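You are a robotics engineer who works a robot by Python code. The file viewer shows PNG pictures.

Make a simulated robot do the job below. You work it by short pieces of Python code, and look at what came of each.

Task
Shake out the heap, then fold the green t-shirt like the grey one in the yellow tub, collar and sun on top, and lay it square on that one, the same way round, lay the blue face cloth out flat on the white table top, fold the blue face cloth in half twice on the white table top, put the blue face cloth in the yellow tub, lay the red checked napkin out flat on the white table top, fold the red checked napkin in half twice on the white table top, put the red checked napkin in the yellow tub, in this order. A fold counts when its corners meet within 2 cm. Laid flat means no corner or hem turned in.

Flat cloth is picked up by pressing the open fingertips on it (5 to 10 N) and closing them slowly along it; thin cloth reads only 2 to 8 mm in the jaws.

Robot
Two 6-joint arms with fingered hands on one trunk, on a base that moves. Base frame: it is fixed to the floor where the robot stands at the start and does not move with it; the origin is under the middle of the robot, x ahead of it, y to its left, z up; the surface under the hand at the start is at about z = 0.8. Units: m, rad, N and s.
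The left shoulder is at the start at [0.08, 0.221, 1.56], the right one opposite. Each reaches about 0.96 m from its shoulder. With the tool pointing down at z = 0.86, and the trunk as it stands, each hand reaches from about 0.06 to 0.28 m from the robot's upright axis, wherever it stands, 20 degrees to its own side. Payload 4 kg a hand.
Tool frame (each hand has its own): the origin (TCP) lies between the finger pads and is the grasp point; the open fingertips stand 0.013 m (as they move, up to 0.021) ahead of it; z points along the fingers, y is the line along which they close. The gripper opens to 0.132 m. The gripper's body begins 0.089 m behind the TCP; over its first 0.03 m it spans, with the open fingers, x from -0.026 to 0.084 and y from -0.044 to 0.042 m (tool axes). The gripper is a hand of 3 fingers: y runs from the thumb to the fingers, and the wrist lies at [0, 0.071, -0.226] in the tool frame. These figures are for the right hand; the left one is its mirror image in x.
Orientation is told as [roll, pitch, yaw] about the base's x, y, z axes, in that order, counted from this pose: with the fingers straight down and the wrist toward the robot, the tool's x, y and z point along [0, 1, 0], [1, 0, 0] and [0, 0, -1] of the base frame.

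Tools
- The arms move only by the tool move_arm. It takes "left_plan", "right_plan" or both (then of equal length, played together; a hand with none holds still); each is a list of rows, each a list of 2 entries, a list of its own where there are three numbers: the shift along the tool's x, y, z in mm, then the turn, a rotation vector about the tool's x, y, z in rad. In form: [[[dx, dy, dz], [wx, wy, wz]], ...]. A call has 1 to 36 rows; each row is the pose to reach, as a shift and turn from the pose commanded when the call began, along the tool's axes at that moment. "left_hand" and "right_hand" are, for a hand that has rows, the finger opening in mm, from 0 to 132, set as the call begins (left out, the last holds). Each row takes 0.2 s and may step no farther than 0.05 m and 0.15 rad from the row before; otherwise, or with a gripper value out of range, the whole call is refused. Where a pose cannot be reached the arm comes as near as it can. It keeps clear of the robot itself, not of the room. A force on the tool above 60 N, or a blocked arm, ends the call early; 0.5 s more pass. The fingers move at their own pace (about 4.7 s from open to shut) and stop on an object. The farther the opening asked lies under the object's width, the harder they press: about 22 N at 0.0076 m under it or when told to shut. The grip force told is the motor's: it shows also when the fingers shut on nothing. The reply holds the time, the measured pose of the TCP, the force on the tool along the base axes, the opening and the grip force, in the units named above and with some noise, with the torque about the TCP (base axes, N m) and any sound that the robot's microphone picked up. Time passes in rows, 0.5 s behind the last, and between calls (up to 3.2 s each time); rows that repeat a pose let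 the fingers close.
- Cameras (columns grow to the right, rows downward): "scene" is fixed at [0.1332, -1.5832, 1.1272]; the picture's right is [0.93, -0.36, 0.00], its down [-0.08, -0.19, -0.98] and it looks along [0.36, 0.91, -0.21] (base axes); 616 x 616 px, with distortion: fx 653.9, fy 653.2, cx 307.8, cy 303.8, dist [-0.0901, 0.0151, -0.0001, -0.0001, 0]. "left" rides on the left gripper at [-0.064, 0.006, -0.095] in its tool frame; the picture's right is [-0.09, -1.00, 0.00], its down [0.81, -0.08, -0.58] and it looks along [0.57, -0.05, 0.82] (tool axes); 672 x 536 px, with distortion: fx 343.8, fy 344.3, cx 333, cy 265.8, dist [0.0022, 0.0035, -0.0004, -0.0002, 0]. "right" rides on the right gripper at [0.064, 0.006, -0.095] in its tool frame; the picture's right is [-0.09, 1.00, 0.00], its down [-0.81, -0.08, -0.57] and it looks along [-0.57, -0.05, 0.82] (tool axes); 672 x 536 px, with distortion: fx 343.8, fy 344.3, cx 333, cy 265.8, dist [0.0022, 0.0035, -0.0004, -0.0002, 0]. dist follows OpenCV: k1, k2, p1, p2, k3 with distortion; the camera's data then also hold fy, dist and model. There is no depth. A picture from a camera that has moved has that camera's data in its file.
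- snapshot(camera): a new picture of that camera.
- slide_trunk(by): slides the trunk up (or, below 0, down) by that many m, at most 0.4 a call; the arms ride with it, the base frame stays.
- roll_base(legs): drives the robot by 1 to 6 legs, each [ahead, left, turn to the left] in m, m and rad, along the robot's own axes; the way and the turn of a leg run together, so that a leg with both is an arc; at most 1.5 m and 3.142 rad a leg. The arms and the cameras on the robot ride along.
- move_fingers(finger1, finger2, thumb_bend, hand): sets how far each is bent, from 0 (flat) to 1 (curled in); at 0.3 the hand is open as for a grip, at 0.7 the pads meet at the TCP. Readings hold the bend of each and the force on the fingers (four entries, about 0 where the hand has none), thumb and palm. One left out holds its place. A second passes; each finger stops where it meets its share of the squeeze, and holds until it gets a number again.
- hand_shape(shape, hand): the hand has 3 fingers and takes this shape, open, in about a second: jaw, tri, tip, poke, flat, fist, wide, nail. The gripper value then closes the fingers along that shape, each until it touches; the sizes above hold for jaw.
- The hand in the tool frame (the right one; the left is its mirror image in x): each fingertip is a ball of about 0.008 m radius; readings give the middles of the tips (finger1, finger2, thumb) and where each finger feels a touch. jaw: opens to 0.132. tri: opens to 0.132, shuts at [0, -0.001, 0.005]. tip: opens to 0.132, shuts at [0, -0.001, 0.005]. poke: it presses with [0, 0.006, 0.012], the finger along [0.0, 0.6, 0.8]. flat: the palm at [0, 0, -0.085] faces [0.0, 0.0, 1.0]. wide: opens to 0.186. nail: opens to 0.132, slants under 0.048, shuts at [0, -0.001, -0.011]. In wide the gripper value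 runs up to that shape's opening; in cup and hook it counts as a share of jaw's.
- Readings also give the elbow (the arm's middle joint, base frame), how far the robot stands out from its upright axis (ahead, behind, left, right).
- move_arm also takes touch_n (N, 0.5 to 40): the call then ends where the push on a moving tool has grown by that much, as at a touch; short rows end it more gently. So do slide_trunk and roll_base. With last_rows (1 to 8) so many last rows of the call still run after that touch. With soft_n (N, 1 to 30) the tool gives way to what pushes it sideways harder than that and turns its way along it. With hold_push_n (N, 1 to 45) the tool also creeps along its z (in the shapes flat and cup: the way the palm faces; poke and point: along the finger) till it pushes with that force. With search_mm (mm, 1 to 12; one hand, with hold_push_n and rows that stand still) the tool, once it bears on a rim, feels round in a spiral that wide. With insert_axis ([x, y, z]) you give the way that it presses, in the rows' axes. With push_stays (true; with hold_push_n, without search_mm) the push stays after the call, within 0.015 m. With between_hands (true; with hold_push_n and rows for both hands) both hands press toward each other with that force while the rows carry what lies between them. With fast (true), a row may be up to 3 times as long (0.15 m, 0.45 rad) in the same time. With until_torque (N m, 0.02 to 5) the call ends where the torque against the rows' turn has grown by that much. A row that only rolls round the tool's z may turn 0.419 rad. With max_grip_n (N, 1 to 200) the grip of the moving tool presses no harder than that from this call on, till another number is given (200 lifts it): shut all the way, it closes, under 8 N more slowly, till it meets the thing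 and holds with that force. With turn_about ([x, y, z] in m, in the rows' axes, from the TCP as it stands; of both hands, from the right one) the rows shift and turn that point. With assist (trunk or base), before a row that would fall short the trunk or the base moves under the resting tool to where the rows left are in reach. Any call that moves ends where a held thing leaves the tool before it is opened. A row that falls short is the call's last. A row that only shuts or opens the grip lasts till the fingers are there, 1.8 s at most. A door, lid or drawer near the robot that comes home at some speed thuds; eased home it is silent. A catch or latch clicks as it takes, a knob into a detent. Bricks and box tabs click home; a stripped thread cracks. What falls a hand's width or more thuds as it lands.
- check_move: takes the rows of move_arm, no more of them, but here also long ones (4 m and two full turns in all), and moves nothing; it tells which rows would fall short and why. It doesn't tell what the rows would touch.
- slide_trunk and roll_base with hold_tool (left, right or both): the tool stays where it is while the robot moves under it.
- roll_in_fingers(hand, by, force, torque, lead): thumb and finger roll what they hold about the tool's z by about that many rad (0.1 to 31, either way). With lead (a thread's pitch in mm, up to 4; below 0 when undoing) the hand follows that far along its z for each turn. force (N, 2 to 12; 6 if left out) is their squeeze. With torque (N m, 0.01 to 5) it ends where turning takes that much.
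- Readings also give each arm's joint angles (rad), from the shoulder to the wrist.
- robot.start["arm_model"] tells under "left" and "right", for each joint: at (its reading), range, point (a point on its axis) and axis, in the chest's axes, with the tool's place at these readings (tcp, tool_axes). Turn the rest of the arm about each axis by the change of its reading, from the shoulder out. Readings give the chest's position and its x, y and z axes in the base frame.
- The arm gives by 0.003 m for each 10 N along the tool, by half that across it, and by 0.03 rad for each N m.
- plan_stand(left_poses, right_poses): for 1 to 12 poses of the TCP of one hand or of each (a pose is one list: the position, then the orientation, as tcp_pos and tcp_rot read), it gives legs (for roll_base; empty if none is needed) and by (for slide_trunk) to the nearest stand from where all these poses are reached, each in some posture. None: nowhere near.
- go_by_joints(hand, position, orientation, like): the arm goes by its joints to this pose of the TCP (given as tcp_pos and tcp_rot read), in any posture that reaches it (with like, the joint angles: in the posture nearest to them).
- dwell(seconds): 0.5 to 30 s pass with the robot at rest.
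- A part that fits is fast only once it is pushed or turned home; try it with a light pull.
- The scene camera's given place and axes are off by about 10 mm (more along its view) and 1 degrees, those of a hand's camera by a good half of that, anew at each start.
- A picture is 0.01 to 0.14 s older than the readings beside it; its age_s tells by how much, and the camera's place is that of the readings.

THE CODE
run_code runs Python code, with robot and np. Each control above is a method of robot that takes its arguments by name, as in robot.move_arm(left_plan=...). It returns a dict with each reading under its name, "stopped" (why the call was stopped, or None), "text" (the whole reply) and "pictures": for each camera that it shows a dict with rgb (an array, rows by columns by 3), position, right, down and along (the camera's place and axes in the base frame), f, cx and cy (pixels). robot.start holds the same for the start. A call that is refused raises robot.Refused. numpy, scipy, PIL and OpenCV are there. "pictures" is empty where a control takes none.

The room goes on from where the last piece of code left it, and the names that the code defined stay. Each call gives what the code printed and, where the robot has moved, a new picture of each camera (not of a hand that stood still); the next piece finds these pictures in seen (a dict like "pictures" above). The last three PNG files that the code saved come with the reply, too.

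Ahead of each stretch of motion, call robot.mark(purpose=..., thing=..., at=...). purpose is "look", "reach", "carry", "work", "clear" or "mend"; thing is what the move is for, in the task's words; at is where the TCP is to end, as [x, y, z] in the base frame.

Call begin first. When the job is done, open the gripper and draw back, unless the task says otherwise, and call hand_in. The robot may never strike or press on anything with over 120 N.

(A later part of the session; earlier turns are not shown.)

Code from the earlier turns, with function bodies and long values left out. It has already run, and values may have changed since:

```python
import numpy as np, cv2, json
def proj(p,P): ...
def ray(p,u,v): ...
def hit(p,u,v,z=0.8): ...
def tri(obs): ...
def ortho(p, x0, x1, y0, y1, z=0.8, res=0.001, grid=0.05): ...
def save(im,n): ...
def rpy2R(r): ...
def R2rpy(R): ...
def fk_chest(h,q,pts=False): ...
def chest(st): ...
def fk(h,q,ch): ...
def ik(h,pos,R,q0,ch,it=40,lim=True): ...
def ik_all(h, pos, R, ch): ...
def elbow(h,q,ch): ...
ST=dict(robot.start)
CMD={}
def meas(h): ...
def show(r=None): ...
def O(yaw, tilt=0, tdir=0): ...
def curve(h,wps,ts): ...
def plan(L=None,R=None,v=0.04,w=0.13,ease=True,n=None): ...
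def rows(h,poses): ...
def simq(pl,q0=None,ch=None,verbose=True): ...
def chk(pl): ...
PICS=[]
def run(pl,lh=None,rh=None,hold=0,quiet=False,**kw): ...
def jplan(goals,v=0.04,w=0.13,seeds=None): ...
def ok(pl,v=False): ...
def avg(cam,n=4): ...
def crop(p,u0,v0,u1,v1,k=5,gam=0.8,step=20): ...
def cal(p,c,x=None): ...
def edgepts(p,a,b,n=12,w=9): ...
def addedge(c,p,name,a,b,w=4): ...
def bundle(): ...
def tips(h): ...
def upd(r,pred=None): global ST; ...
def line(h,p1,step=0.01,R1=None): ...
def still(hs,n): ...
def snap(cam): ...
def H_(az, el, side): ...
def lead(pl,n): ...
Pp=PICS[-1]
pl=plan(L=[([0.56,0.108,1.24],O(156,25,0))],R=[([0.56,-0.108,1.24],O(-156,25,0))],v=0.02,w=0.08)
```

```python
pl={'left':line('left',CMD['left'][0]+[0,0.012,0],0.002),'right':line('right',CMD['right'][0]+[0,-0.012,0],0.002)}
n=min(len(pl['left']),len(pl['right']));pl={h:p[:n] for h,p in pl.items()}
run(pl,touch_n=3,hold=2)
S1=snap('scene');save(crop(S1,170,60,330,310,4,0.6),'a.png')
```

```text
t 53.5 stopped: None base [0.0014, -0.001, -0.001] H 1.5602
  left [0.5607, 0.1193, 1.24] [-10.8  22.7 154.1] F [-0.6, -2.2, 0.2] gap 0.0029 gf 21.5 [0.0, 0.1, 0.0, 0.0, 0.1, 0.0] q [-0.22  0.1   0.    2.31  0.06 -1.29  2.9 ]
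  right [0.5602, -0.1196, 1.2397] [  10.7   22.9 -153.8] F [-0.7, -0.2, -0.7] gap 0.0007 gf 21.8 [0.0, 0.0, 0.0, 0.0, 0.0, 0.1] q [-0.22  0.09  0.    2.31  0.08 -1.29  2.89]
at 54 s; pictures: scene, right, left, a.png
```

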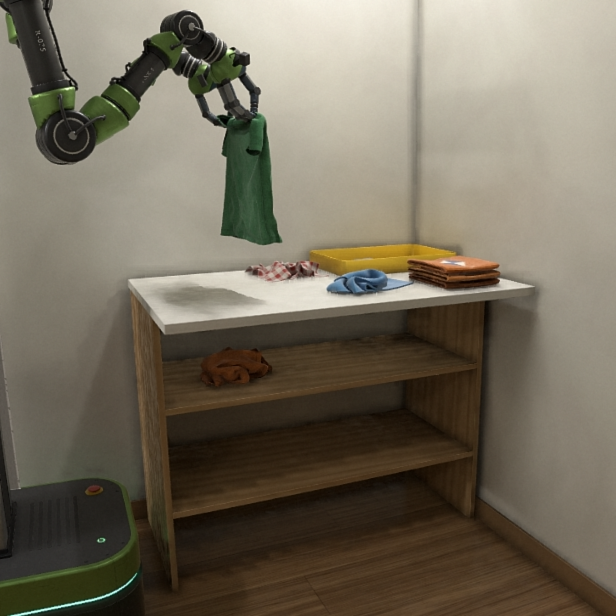

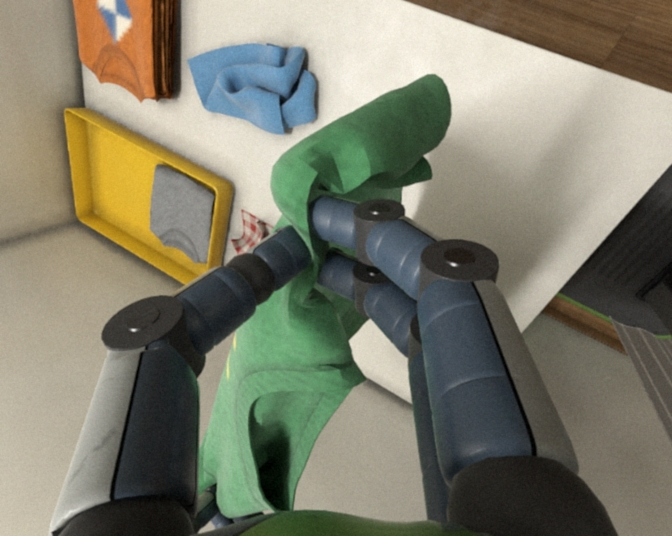

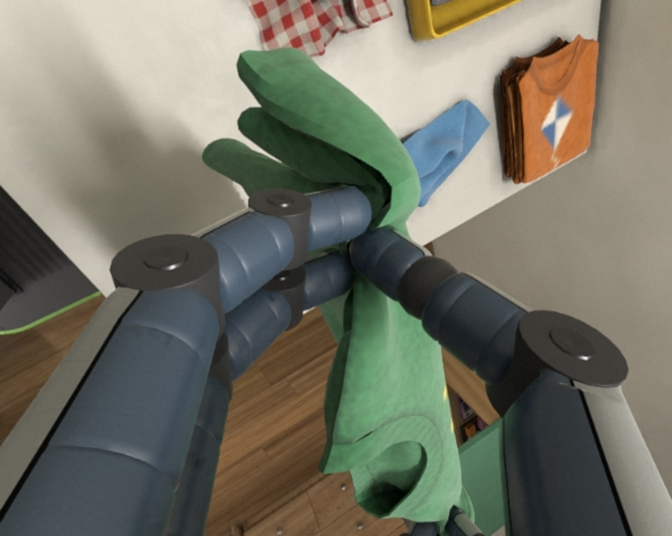

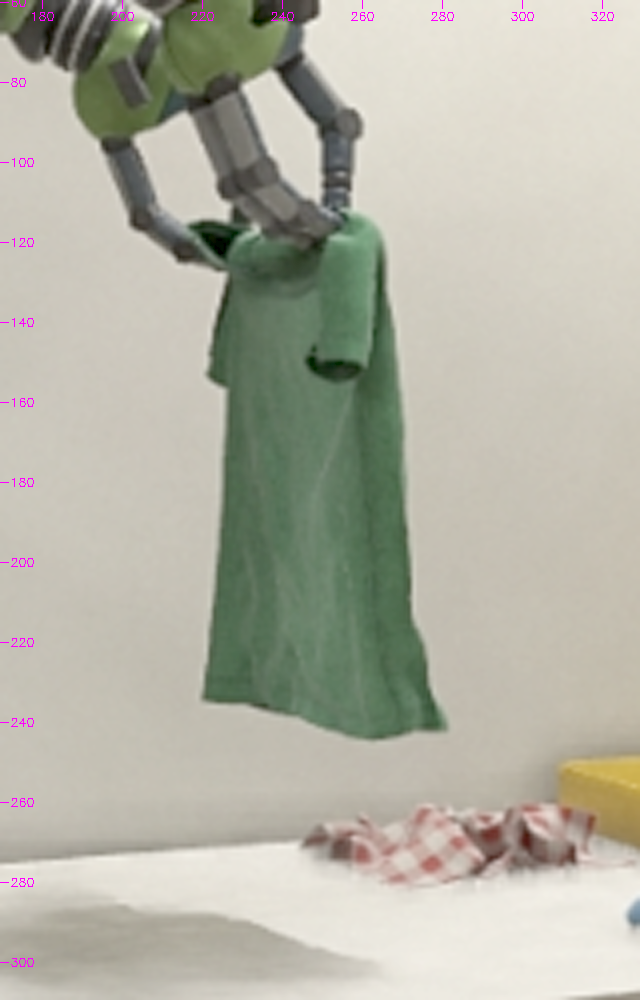

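```python
robot.mark(purpose='work',thing='green t-shirt (shake out)',at=[0.56,-0.118,1.22])
seq=[(0.0,1.27),(0.02,1.17),(0.02,1.17),(0.0,1.27),(0.0,1.27),(0.02,1.17),(0.02,1.17),(0.0,1.22),(0.0,1.22)]
pl={h:[(np.array([0.56+dx,sg*0.118,z]),CMD[h][1]) for dx,z in seq] for h,sg in(('left',1),('right',-1))}
simq(pl)
run(pl,fast=True)
S1=snap('scene');save(crop(S1,170,60,330,310,4,0.6),'a.png')
```

```text
left 9 rows err 0.0000 0.000 elbow z 1.19 jump 0.33 qmin [-0.22  0.04  0.    2.13  0.06 -1.39  2.87] qmax [-0.21  0.17  0.    2.32  0.08 -1.06  2.91]
right 9 rows err 0.0000 0.000 elbow z 1.19 jump 0.33 qmin [-0.22  0.03  0.    2.13  0.07 -1.38  2.87] qmax [-0.21  0.17  0.    2.33  0.09 -1.05  2.9 ]
t 56.4 stopped: None base [0.0014, -0.001, -0.001] H 1.5602
  left [0.5603, 0.1185, 1.2194] [-10.8  22.7 154.1] F [-0.8, -1.2, -0.9] gap 0.0029 gf 21.8 [0.0, 0.1, 0.1, 0.0, 0.1, 0.1] q [-0.23  0.06  0.    2.28  0.06 -1.23  2.9 ]
  right [0.5603, -0.1183, 1.2197] [  10.7   22.9 -153.8] F [-0.4, -0.7, -0.9] gap 0.0007 gf 22.3 [0.0, 0.0, 0.1, 0.1, 0.0, 0.0] q [-0.22  0.05  0.    2.28  0.07 -1.23  2.89]
at 57 s; pictures: scene, right, left, a.png
```

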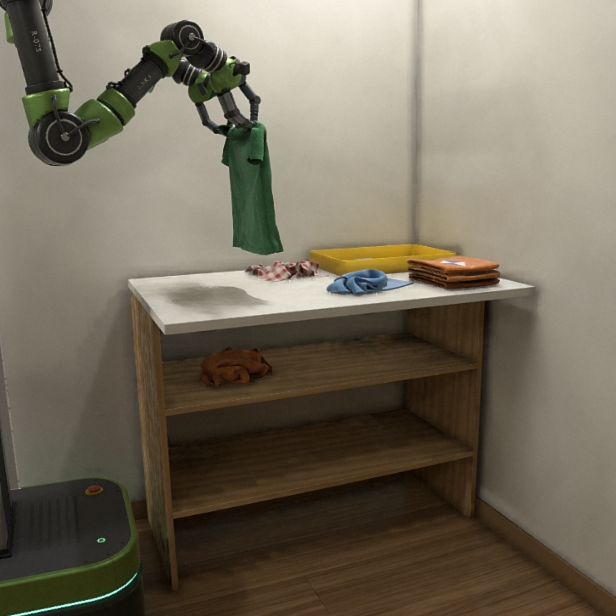

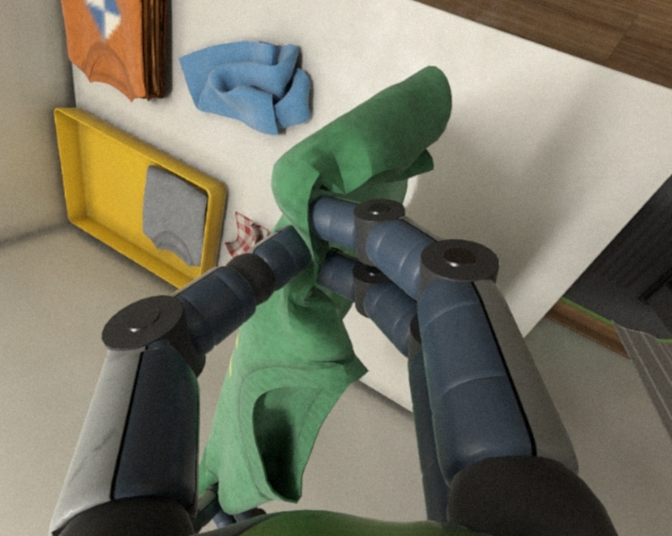

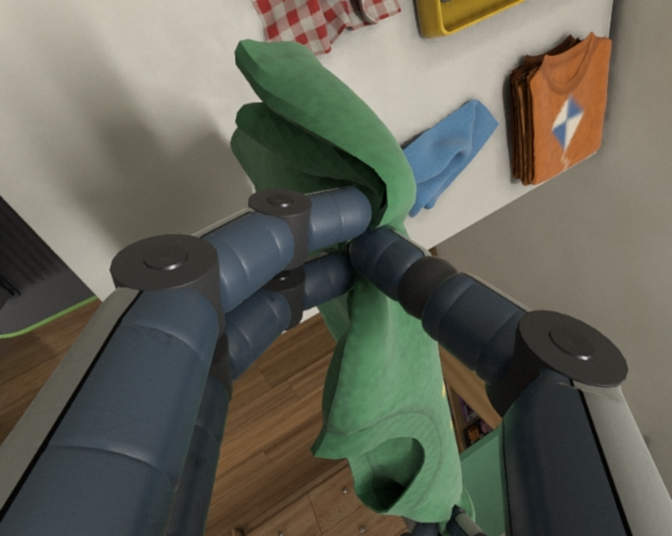

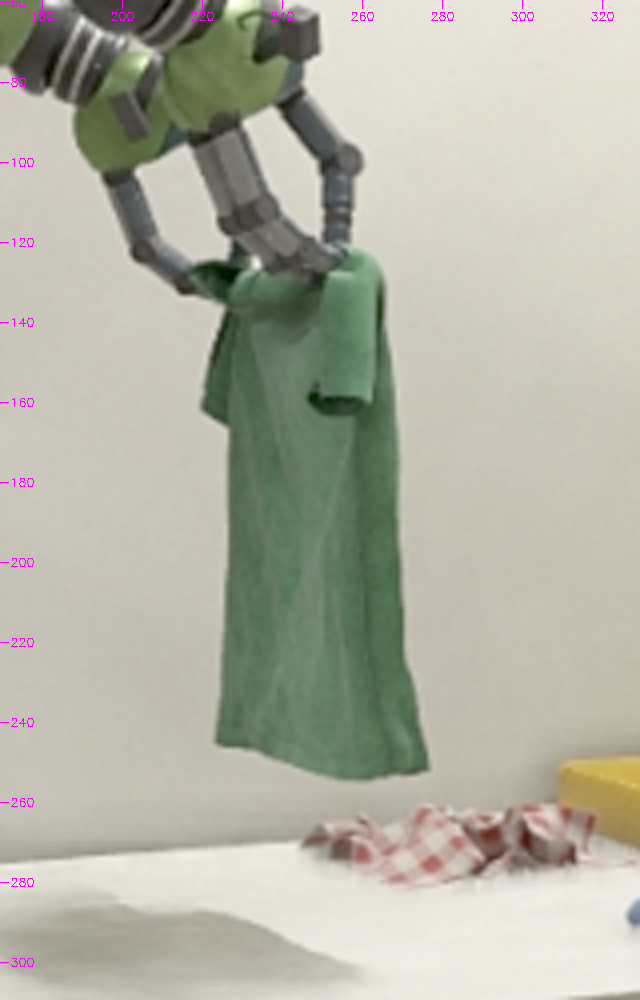

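```python
def sym(lst,y0=0.0):
    L=[([x,y0+hy,z],O(yaw,t,0)) for x,hy,z,yaw,t in lst];R=[([x,y0-hy,z],O(-yaw,t,0)) for x,hy,z,yaw,t in lst];return dict(L=L,R=R)
pl1=plan(**sym([(0.40,0.118,1.17,152,5),(0.275,0.118,1.15,146,-12)]),v=0.03)
print(ok(pl1,True))
q=simq(pl1,verbose=False)
keep=dict(CMD)
for h in CMD: CMD[h]=(pl1[h][-1][0]-[0,0,0.17],pl1[h][-1][1])
pl2=plan(**sym([(0.38,0.118,0.92,150,-15),(0.52,0.118,0.865,155,-20),(0.655,0.118,0.835,158,-28)]),v=0.03)
ch=chest(ST);simq(pl2,q0=q,ch=(ch[0]-[0,0,0.17],ch[1]))
CMD.update(keep)
```

```text
left 12 rows err 0.0122 0.038 elbow z 1.18 jump 0.06 qmin [-0.32 -0.35  0.    2.28  0.07 -1.77  2.9 ] qmax [-0.22  0.05  0.    2.57  0.23 -1.25  3.  ]
right 12 rows err 0.0122 0.038 elbow z 1.18 jump 0.06 qmin [-0.33 -0.34  0.    2.28  0.08 -1.77  2.89] qmax [-0.22  0.05  0.    2.57  0.23 -1.24  3.  ]
left hand would fall short: row 10, 11, 12 (row 10: joint 3, 6 at its end (1 is at the shoulder); short by 0.027 m and 0.07 rad; no clear posture reaches the last pose from here; it does with the base 0.0 m ahead and 0.1 to the left; it does with the tool turned by [-0.209, 0.14, 0.052] rad about the base axes; with assist the robot looks for a place from which the rows are in reach)
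right hand would fall short: row 10, 11, 12 (row 10: joint 3, 6 at its end (1 is at the shoulder); short by 0.027 m and 0.07 rad; no clear posture reaches the last pose from here; it does with the base -0.071 m ahead and 0.071 to the left; it does with the tool turned by [0.052, 0.262, -0.017] rad about the base axes; with assist the robot looks for a place from which the rows are in reach)
left fingertips at the last pose, as now bent (base frame): [[0.28, 0.129, 1.145], [0.267, 0.109, 1.147], [0.285, 0.112, 1.145]]
right fingertips at the last pose, as now bent (base frame): [[0.278, -0.128, 1.145], [0.266, -0.108, 1.147], [0.284, -0.11, 1.145]]
left 12 rows err 0.0122 0.038 elbow z 1.18 jump 0.06 qmin [-0.32 -0.35  0.    2.28  0.07 -1.77  2.9 ] qmax [-0.22  0.05  0.    2.57  0.23 -1.25  3.  ]
right 12 rows err 0.0122 0.038 elbow z 1.18 jump 0.06 qmin [-0.33 -0.34  0.    2.28  0.08 -1.77  2.89] qmax [-0.22  0.05  0.    2.57  0.23 -1.24  3.  ]
False
left 16 rows err 0.0012 0.007 elbow z 1.01 jump 0.23 qmin [-0.31 -0.33  0.    0.57  0.23 -1.76  2.88] qmax [-0.12  0.82  0.    2.57  0.24 -1.2   3.  ]
right 16 rows err 0.0013 0.010 elbow z 1.01 jump 0.23 qmin [-0.31 -0.32  0.    0.57  0.23 -1.76  2.88] qmax [-0.12  0.82  0.    2.57  0.24 -1.2   3.  ]
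at 58 s; pictures: scene
```

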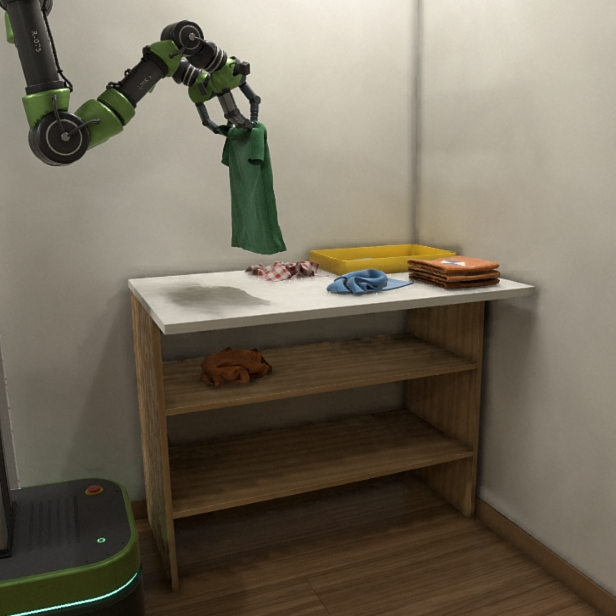

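```python
pl1=plan(**sym([(0.42,0.118,1.17,150,0),(0.285,0.118,1.138,143,-26)]),v=0.03)
good=ok(pl1,True)
q=simq(pl1,verbose=False)
keep=dict(CMD)
for h in CMD: CMD[h]=(pl1[h][-1][0]-[0,0,0.17],pl1[h][-1][1])
pl2=plan(**sym([(0.38,0.118,0.91,147,-26),(0.52,0.118,0.865,153,-26),(0.655,0.118,0.835,156,-28)]),v=0.03)
ch=chest(ST);simq(pl2,q0=q,ch=(ch[0]-[0,0,0.17],ch[1]))
CMD.update(keep)
if good:
    robot.mark(purpose='work',thing='green t-shirt (lay out face down)',at=[0.285,-0.118,0.97])
    run(pl1,hold=2)
    upd(robot.slide_trunk(by=-0.17));show()
```

```text
left 12 rows err 0.0019 0.021 elbow z 1.18 jump 0.09 qmin [-0.23 -0.18  0.    2.28  0.08 -1.98  2.9 ] qmax [-0.22  0.06  0.    2.42  0.39 -1.26  3.  ]
right 12 rows err 0.0021 0.024 elbow z 1.18 jump 0.09 qmin [-0.24 -0.18  0.    2.28  0.08 -1.98  2.89] qmax [-0.22  0.05  0.    2.42  0.39 -1.26  3.  ]
right hand would fall short: row 11, 12 (row 11: joint 6 at its end (1 is at the shoulder); short by 0.009 m and 0.035 rad; another posture of the arm reaches the last pose; with assist the robot looks for a place from which the rows are in reach)
left fingertips at the last pose, as now bent (base frame): [[0.29, 0.129, 1.132], [0.276, 0.109, 1.137], [0.293, 0.111, 1.131]]
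right fingertips at the last pose, as now bent (base frame): [[0.287, -0.128, 1.132], [0.275, -0.108, 1.138], [0.292, -0.11, 1.132]]
left 12 rows err 0.0019 0.021 elbow z 1.18 jump 0.09 qmin [-0.23 -0.18  0.    2.28  0.08 -1.98  2.9 ] qmax [-0.22  0.06  0.    2.42  0.39 -1.26  3.  ]
right 12 rows err 0.0021 0.024 elbow z 1.18 jump 0.09 qmin [-0.24 -0.18  0.    2.28  0.08 -1.98  2.89] qmax [-0.22  0.05  0.    2.42  0.39 -1.26  3.  ]
left 15 rows err 0.0009 0.010 elbow z 1.01 jump 0.22 qmin [-0.22 -0.17  0.    0.56  0.26 -1.96  2.84] qmax [-0.12  0.82  0.    2.38  0.38 -1.2   3.  ]
right 15 rows err 0.0012 0.013 elbow z 1.01 jump 0.22 qmin [-0.23 -0.17  0.    0.56  0.25 -1.96  2.84] qmax [-0.12  0.82  0.    2.38  0.38 -1.2   3.  ]
at 58 s; pictures: scene
```

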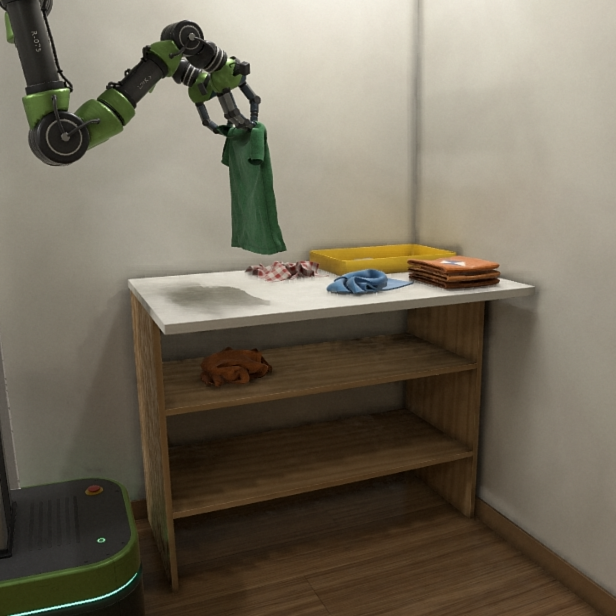

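```python
pl1=plan(**sym([(0.42,0.118,1.17,146,0),(0.288,0.118,1.138,137,-20)]),v=0.03)
if ok(pl1,True):
    robot.mark(purpose='work',thing='green t-shirt (lay out face down)',at=[0.288,-0.118,0.97])
    run(pl1,hold=2)
    upd(robot.slide_trunk(by=-0.17));show()
```

```text
left 12 rows err 0.0001 0.000 elbow z 1.18 jump 0.09 qmin [-0.22 -0.23  0.    2.28  0.08 -1.91  2.87] qmax [-0.21  0.06  0.    2.46  0.42 -1.26  2.91]
right 12 rows err 0.0001 0.000 elbow z 1.18 jump 0.09 qmin [-0.23 -0.23  0.    2.28  0.09 -1.91  2.87] qmax [-0.22  0.05  0.    2.46  0.42 -1.26  2.91]
t 61.3 stopped: None base [0.0014, -0.001, -0.001] H 1.5602
  left [0.2877, 0.1183, 1.1376] [ 13.9 -14.3 135.2] F [0.6, -0.4, 0.4] gap 0.0029 gf 21.9 [0.1, 0.0, 0.0, 0.0, 0.1, 0.1] q [-0.22 -0.24  0.    2.48  0.42 -1.9   2.91]
  right [0.2874, -0.1174, 1.1386] [ -14.1  -14.5 -135.6] F [0.4, 1.4, -0.2] gap 0.0007 gf 21.8 [0.0, 0.0, 0.1, 0.0, 0.0, 0.0] q [-0.23 -0.24  0.    2.48  0.42 -1.9   2.92]
t 64.1 stopped: None base [0.0014, -0.001, -0.001] H 1.3901
  left [0.2883, 0.118, 0.9682] [ 13.9 -14.2 135.2] F [0.0, 0.3, -0.2] gap 0.0029 gf 22.2 [0.0, 0.0, 0.0, 0.0, 0.1, 0.1] q [-0.23 -0.24  0.    2.48  0.42 -1.9   2.91]
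  right [0.2877, -0.1172, 0.9697] [ -14.1  -14.5 -135.6] F [0.3, 0.9, 0.1] gap 0.0007 gf 22.0 [0.1, 0.0, 0.1, 0.0, 0.1, 0.1] q [-0.23 -0.23  0.    2.48  0.42 -1.91  2.92]
at 64 s; pictures: scene, right, left
```

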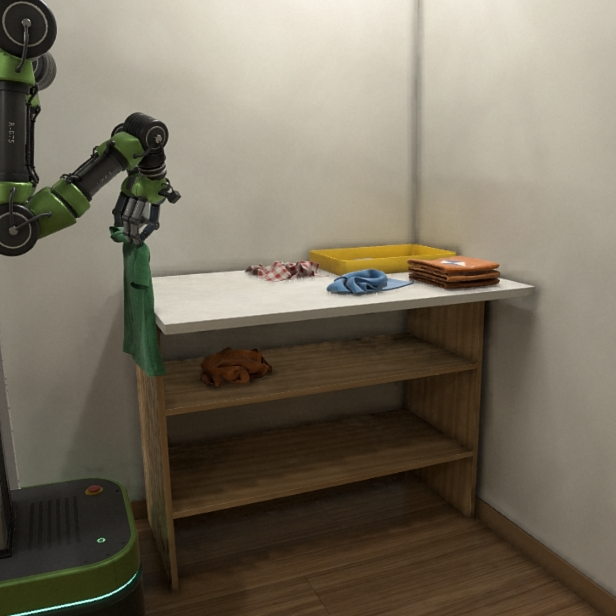

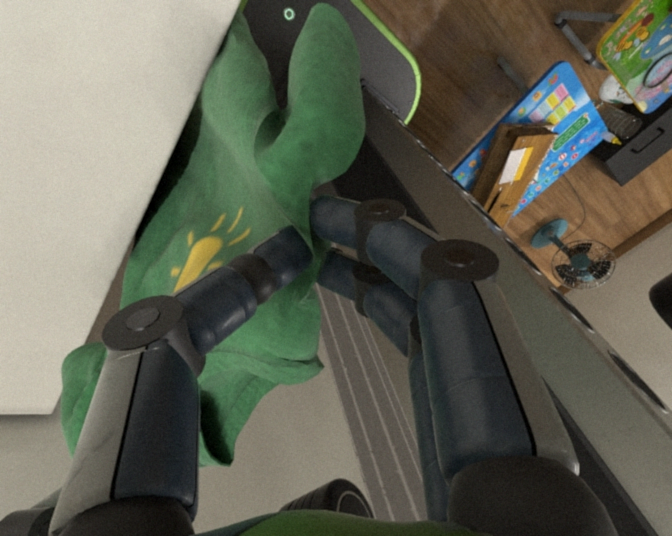

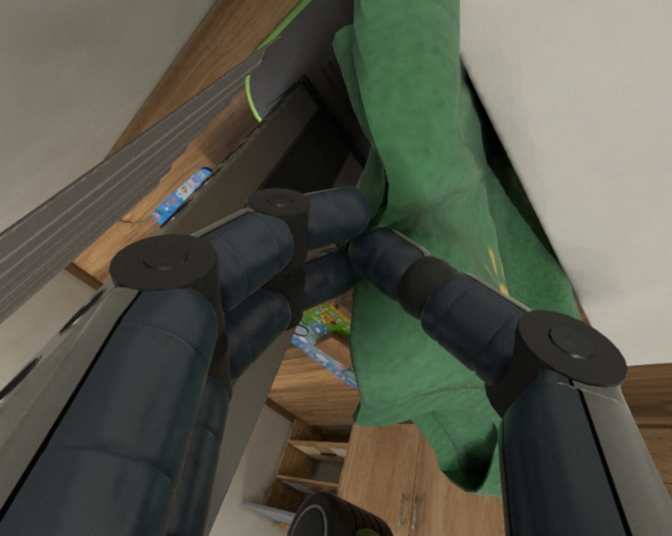

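```python
pl2=plan(**sym([(0.385,0.118,0.915,141,-22),(0.52,0.118,0.865,148,-25),(0.655,0.118,0.833,154,-27)]),v=0.025)
if ok(pl2,True):
    robot.mark(purpose='work',thing='green t-shirt (lay out face down)',at=[0.655,-0.118,0.833])
    run(pl2)
    S1=avg('scene',2);save(crop(S1,110,200,350,340,5,0.6),'a.png')
```

```text
left 18 rows err 0.0002 0.000 elbow z 1.01 jump 0.18 qmin [-0.21 -0.21  0.    0.57  0.28 -1.89  2.79] qmax [-0.11  0.81  0.    2.43  0.42 -1.2   2.9 ]
right 18 rows err 0.0002 0.000 elbow z 1.01 jump 0.18 qmin [-0.22 -0.21  0.    0.57  0.28 -1.9   2.8 ] qmax [-0.12  0.81  0.    2.43  0.42 -1.2   2.91]
t 69.4 stopped: None base [0.0014, -0.001, -0.001] H 1.3902
  left [0.6552, 0.1185, 0.8321] [ 12.5 -24.2 151.5] F [-0.5, -0.4, 0.5] gap 0.0029 gf 22.1 [0.0, 0.1, 0.1, 0.0, 0.1, 0.0] q [-0.12  0.76  0.    0.68  0.28 -1.25  2.81]
  right [0.6554, -0.1171, 0.8322] [ -12.4  -24.  -151. ] F [-0.2, 1.5, 0.5] gap 0.0007 gf 22.3 [0.0, 0.0, 0.1, 0.0, 0.1, 0.0] q [-0.12  0.76  0.    0.68  0.28 -1.25  2.81]
at 70 s; pictures: scene, right, left, a.png
```

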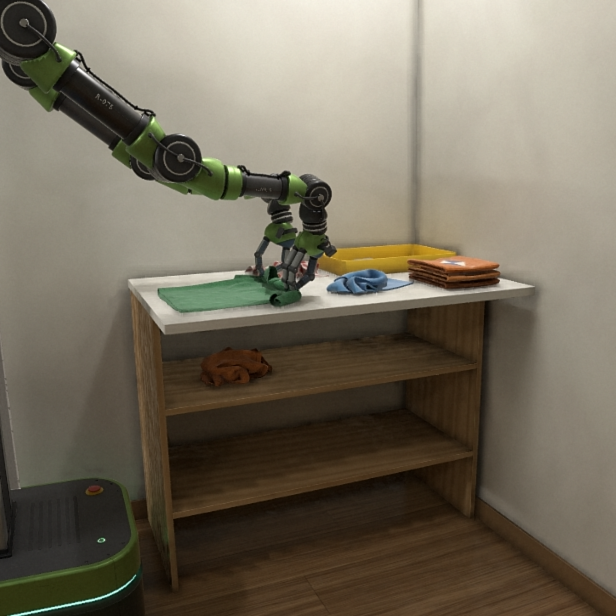

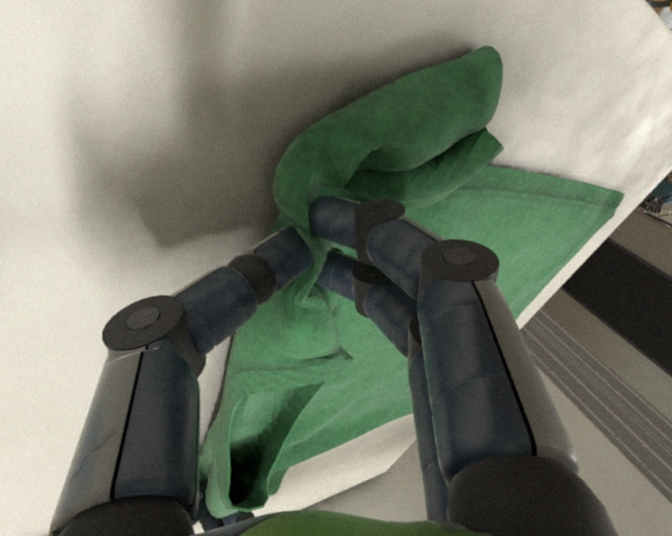

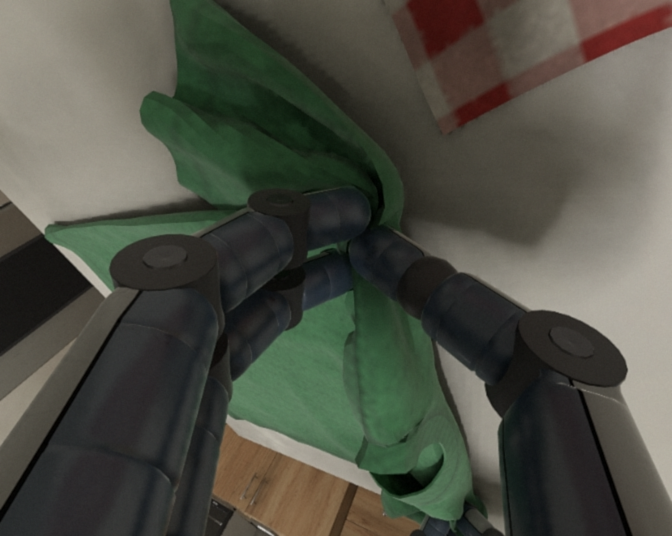

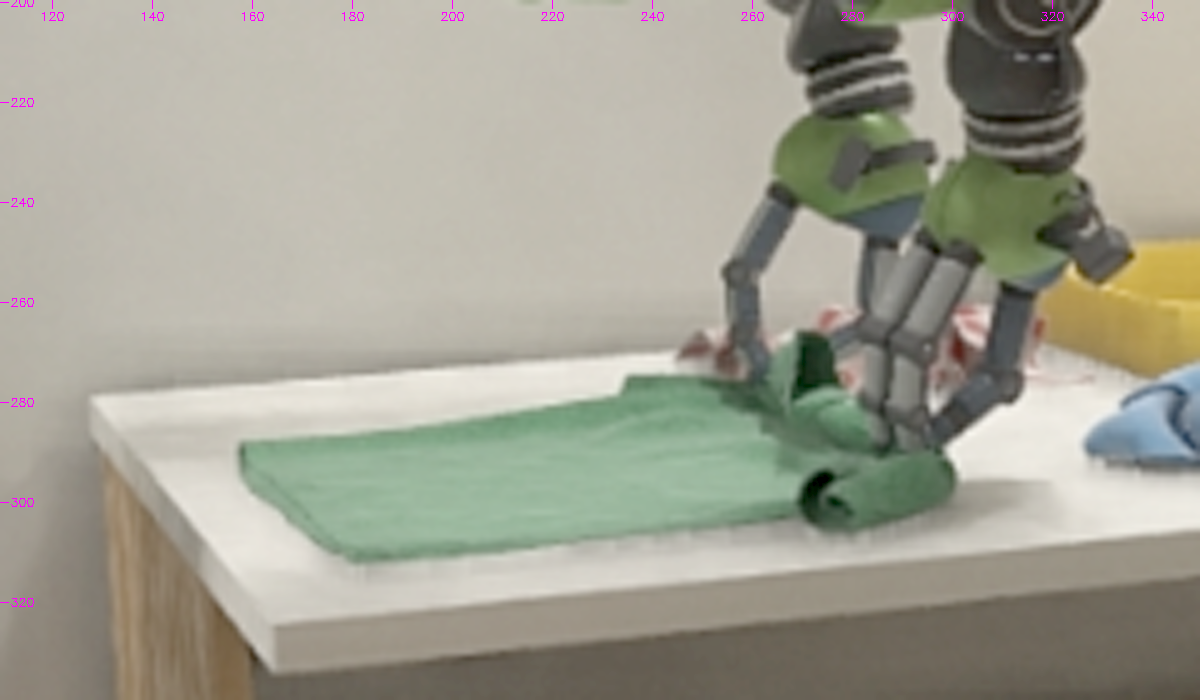

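```python
robot.mark(purpose='clear',thing='green t-shirt',at=[0.64,-0.16,1.04])
p1=plan(**sym([(0.668,0.118,0.835,154,-27)]),n=5,ease=False)
keep=dict(CMD)
for h in CMD: CMD[h]=p1[h][-1]
p2=plan(**sym([(0.69,0.122,0.86,152,-15),(0.68,0.14,0.94,145,0),(0.64,0.16,1.04,135,8)]),v=0.03)
CMD.update(keep)
pl={h:p1[h]+p2[h] for h in p1}
if ok(pl,True):
    run(pl,lh=36,rh=36)
    L4=avg('left',3);R4=avg('right',3)
    save(np.hstack([ortho(cal(p,c),0.3,0.8,-0.26,0.28,z=0.805,res=0.0007) for p,c in((L4,'left'),(R4,'right'))]),'b.png')
```

```text
left 15 rows err 0.0002 0.000 elbow z 1.07 jump 0.27 qmin [-0.11  0.44  0.    0.43  0.28 -1.58  2.51] qmax [-0.02  0.89  0.    1.83  0.46 -1.14  2.8 ]
right 15 rows err 0.0002 0.000 elbow z 1.07 jump 0.27 qmin [-0.12  0.44  0.    0.43  0.28 -1.58  2.51] qmax [-0.02  0.89  0.    1.83  0.46 -1.14  2.79]
t 73.1 stopped: None base [0.0014, -0.001, -0.001] H 1.3902
  left [0.6391, 0.1592, 1.0398] [ -5.8   5.6 134.5] F [0.3, -0.6, -0.4] gap 0.0353 gf 0.1 [0.0, 0.0, 0.0, 0.0, 0.1, 0.1] q [-0.02  0.43  0.    1.85  0.46 -1.59  2.52]
  right [0.6394, -0.1595, 1.0398] [   5.7    5.7 -134.9] F [0.0, -0.3, 0.1] gap 0.0367 gf 0.0 [0.0, 0.1, 0.1, 0.1, 0.0, 0.0] q [-0.02  0.43  0.    1.85  0.46 -1.59  2.52]
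at 73 s; pictures: scene, right, left, b.png
```

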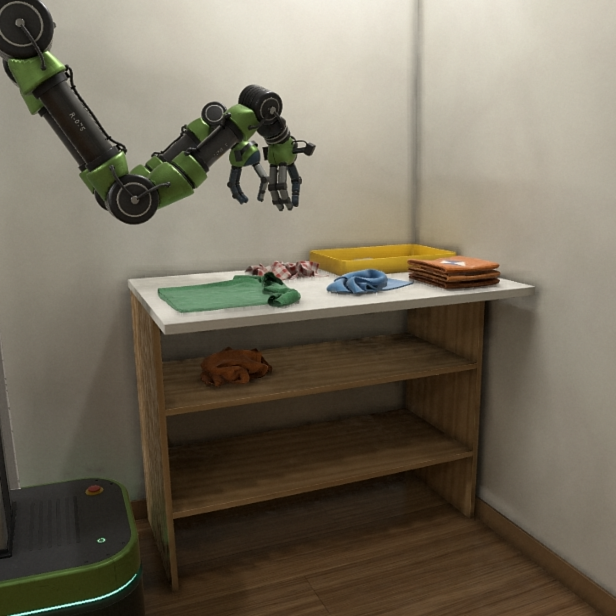

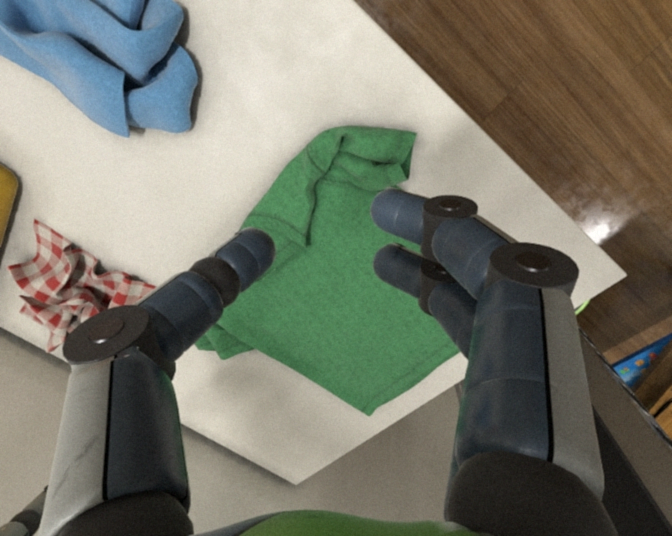

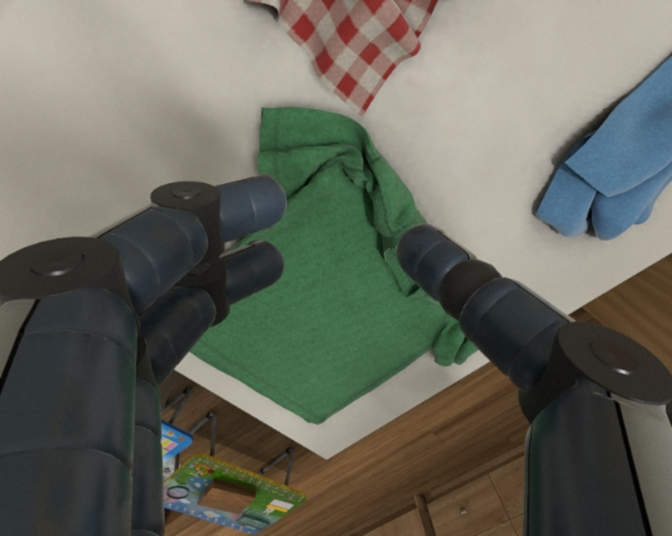

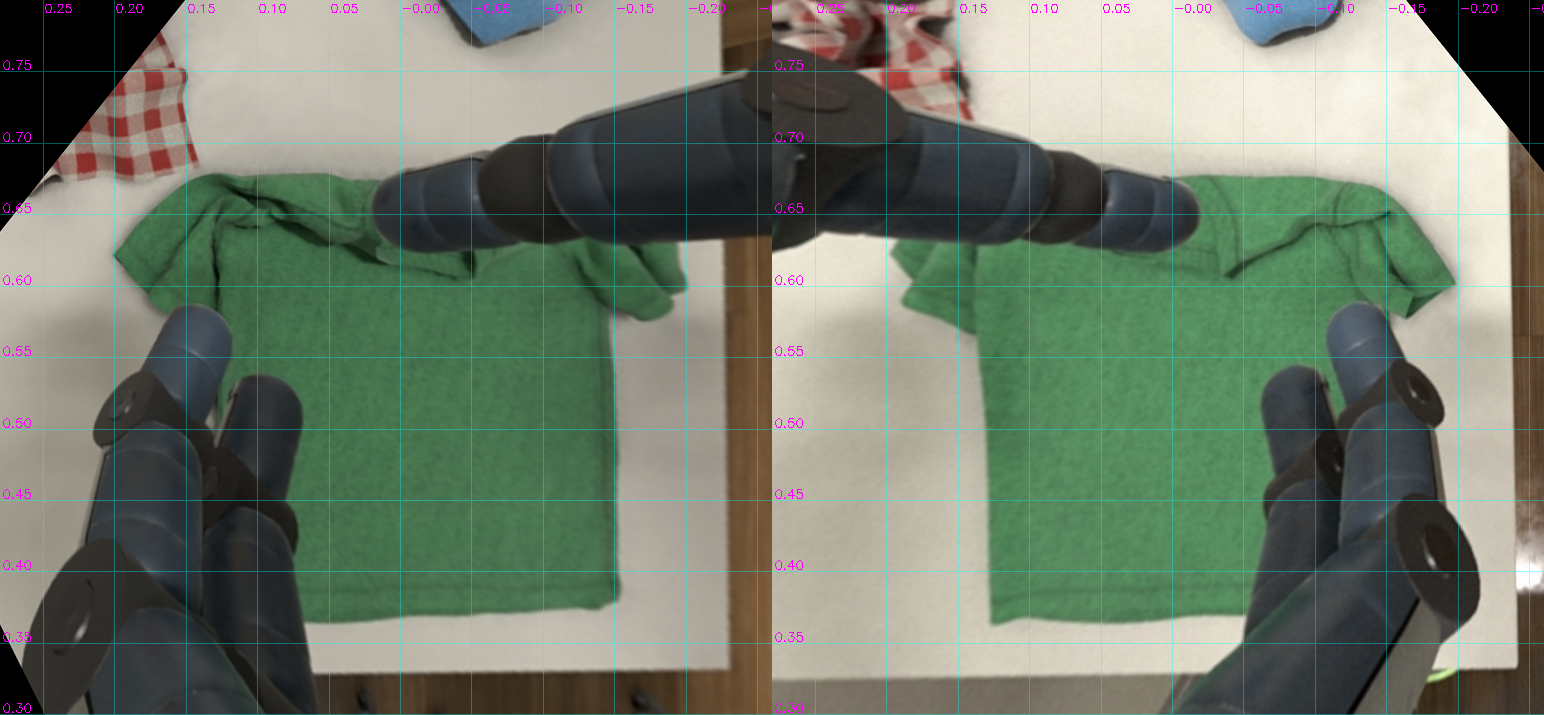

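```python
save(crop(L4,240,90,500,380,4,0.65),'a.png');save(crop(R4,180,110,440,380,4,0.65),'b.png')
S1=avg('scene',4);save(crop(S1,210,250,320,320,10,0.6),'c.png')
```

```text
at 73 s; pictures: a.png, b.png, c.png
```

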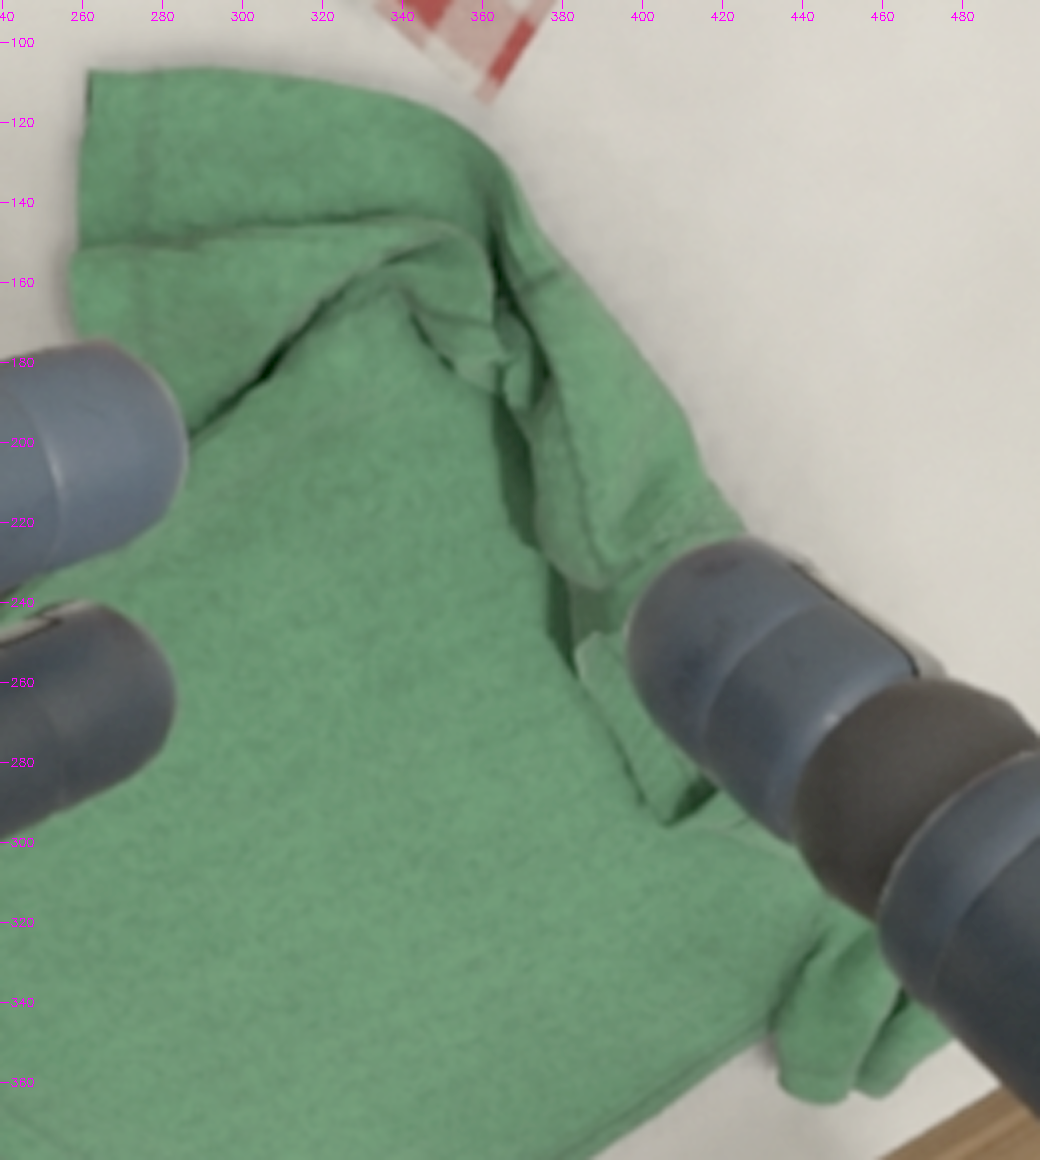

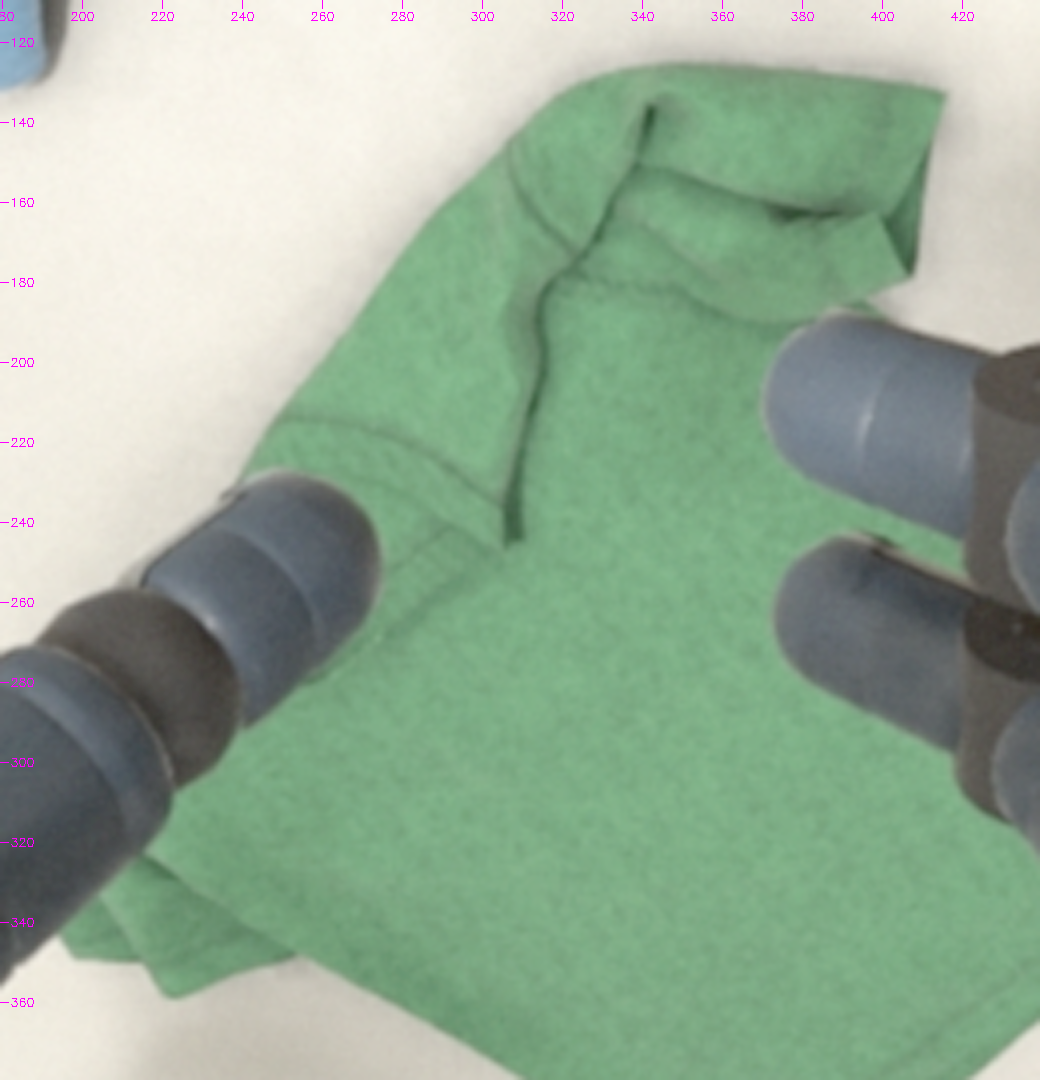

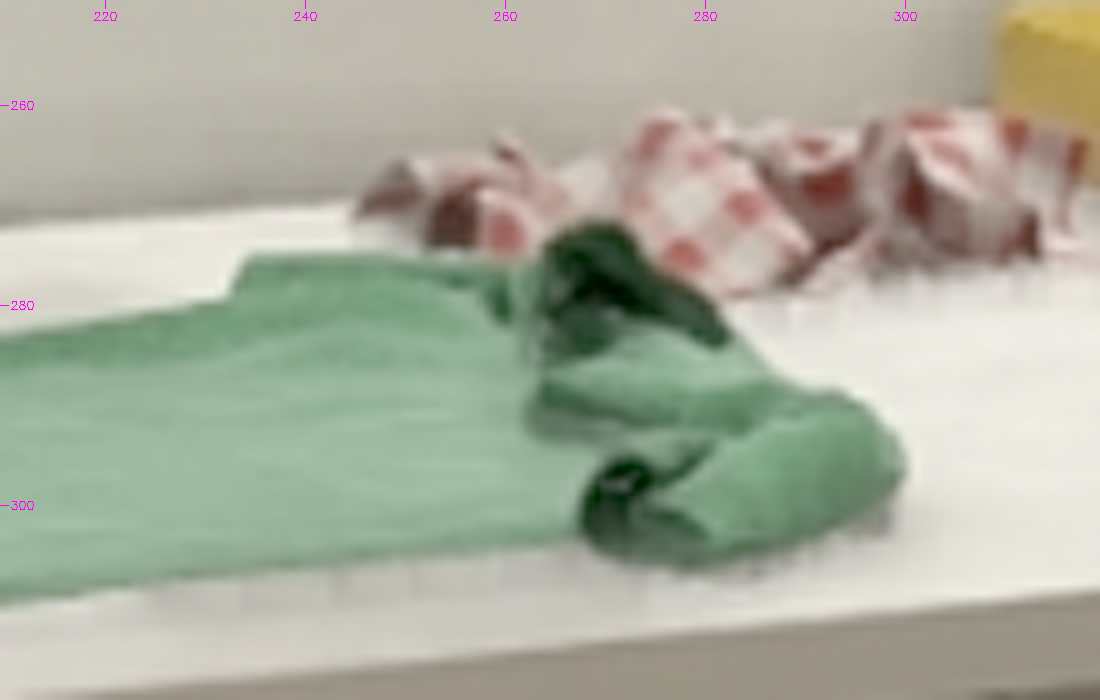

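```python
L4c,R4c,S1c=cal(L4,'left'),cal(R4,'right'),cal(S1,'scene')
print(tri([(L4c,406,295),(R4c,307,245)]))
print(tri([(L4c,390,235),(S1c,269,273)]))
print(tri([(L4c,262,107),(R4c,197,346)]))
pl=plan(L=[([0.61,0.10,0.94],O(142,18,-20)),([0.615,0.068,0.875],O(150,25,-25))],R=[([0.60,-0.10,0.93],O(-142,18,20)),([0.598,-0.07,0.855],O(-150,25,30))],v=0.03)
if ok(pl,True):
    robot.mark(purpose='mend',thing='green t-shirt (neck flap)',at=[0.598,-0.07,0.855])
    run(pl,lh=30,rh=30)
    L5=avg('left',3);R5=avg('right',3)
    save(np.hstack([ortho(cal(p,c),0.54,0.76,-0.16,0.16,z=0.815,res=0.0004) for p,c in((L5,'left'),(R5,'right'))]),'b.png')
```

```text
(array([ 0.60843095, -0.04265753,  0.81339076]), [array([ 0.1, -0.1]), array([0.1, 0.2])])
(array([0.64366352, 0.04912908, 0.84557008]), [array([ 4. , -1.5]), array([-1.5,  0.2])])
(array([0.62384572, 0.2008167 , 0.7989502 ]), [array([ 2. , -1.9]), array([1.3, 1. ])])
left 9 rows err 0.0000 0.000 elbow z 1.02 jump 0.14 qmin [-0.2   0.06  0.    1.71  0.43 -1.55  2.52] qmax [-0.03  0.41  0.    1.89  0.46 -0.7   2.64]
right 9 rows err 0.0000 0.000 elbow z 1.02 jump 0.14 qmin [-0.19  0.02  0.    1.7   0.43 -1.54  2.52] qmax [-0.03  0.4   0.    1.91  0.5  -0.67  2.59]
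t 75.6 stopped: None base [0.0014, -0.001, -0.001] H 1.3902
  left [0.6146, 0.0681, 0.8759] [ -2.4  24.9 149.7] F [-0.7, -0.4, 0.6] gap 0.0295 gf 0.1 [0.0, 0.0, 0.0, 0.0, 0.0, 0.0] q [-0.2   0.05  0.    1.73  0.41 -0.7   2.65]
  right [0.5978, -0.0709, 0.8559] [-1.00e-01  2.49e+01 -1.50e+02] F [-0.1, -1.3, -0.4] gap 0.0304 gf 0.0 [0.0, 0.1, 0.0, 0.0, 0.1, 0.0] q [-0.18  0.01  0.    1.72  0.5  -0.68  2.59]
at 76 s; pictures: scene, right, left, b.png
```

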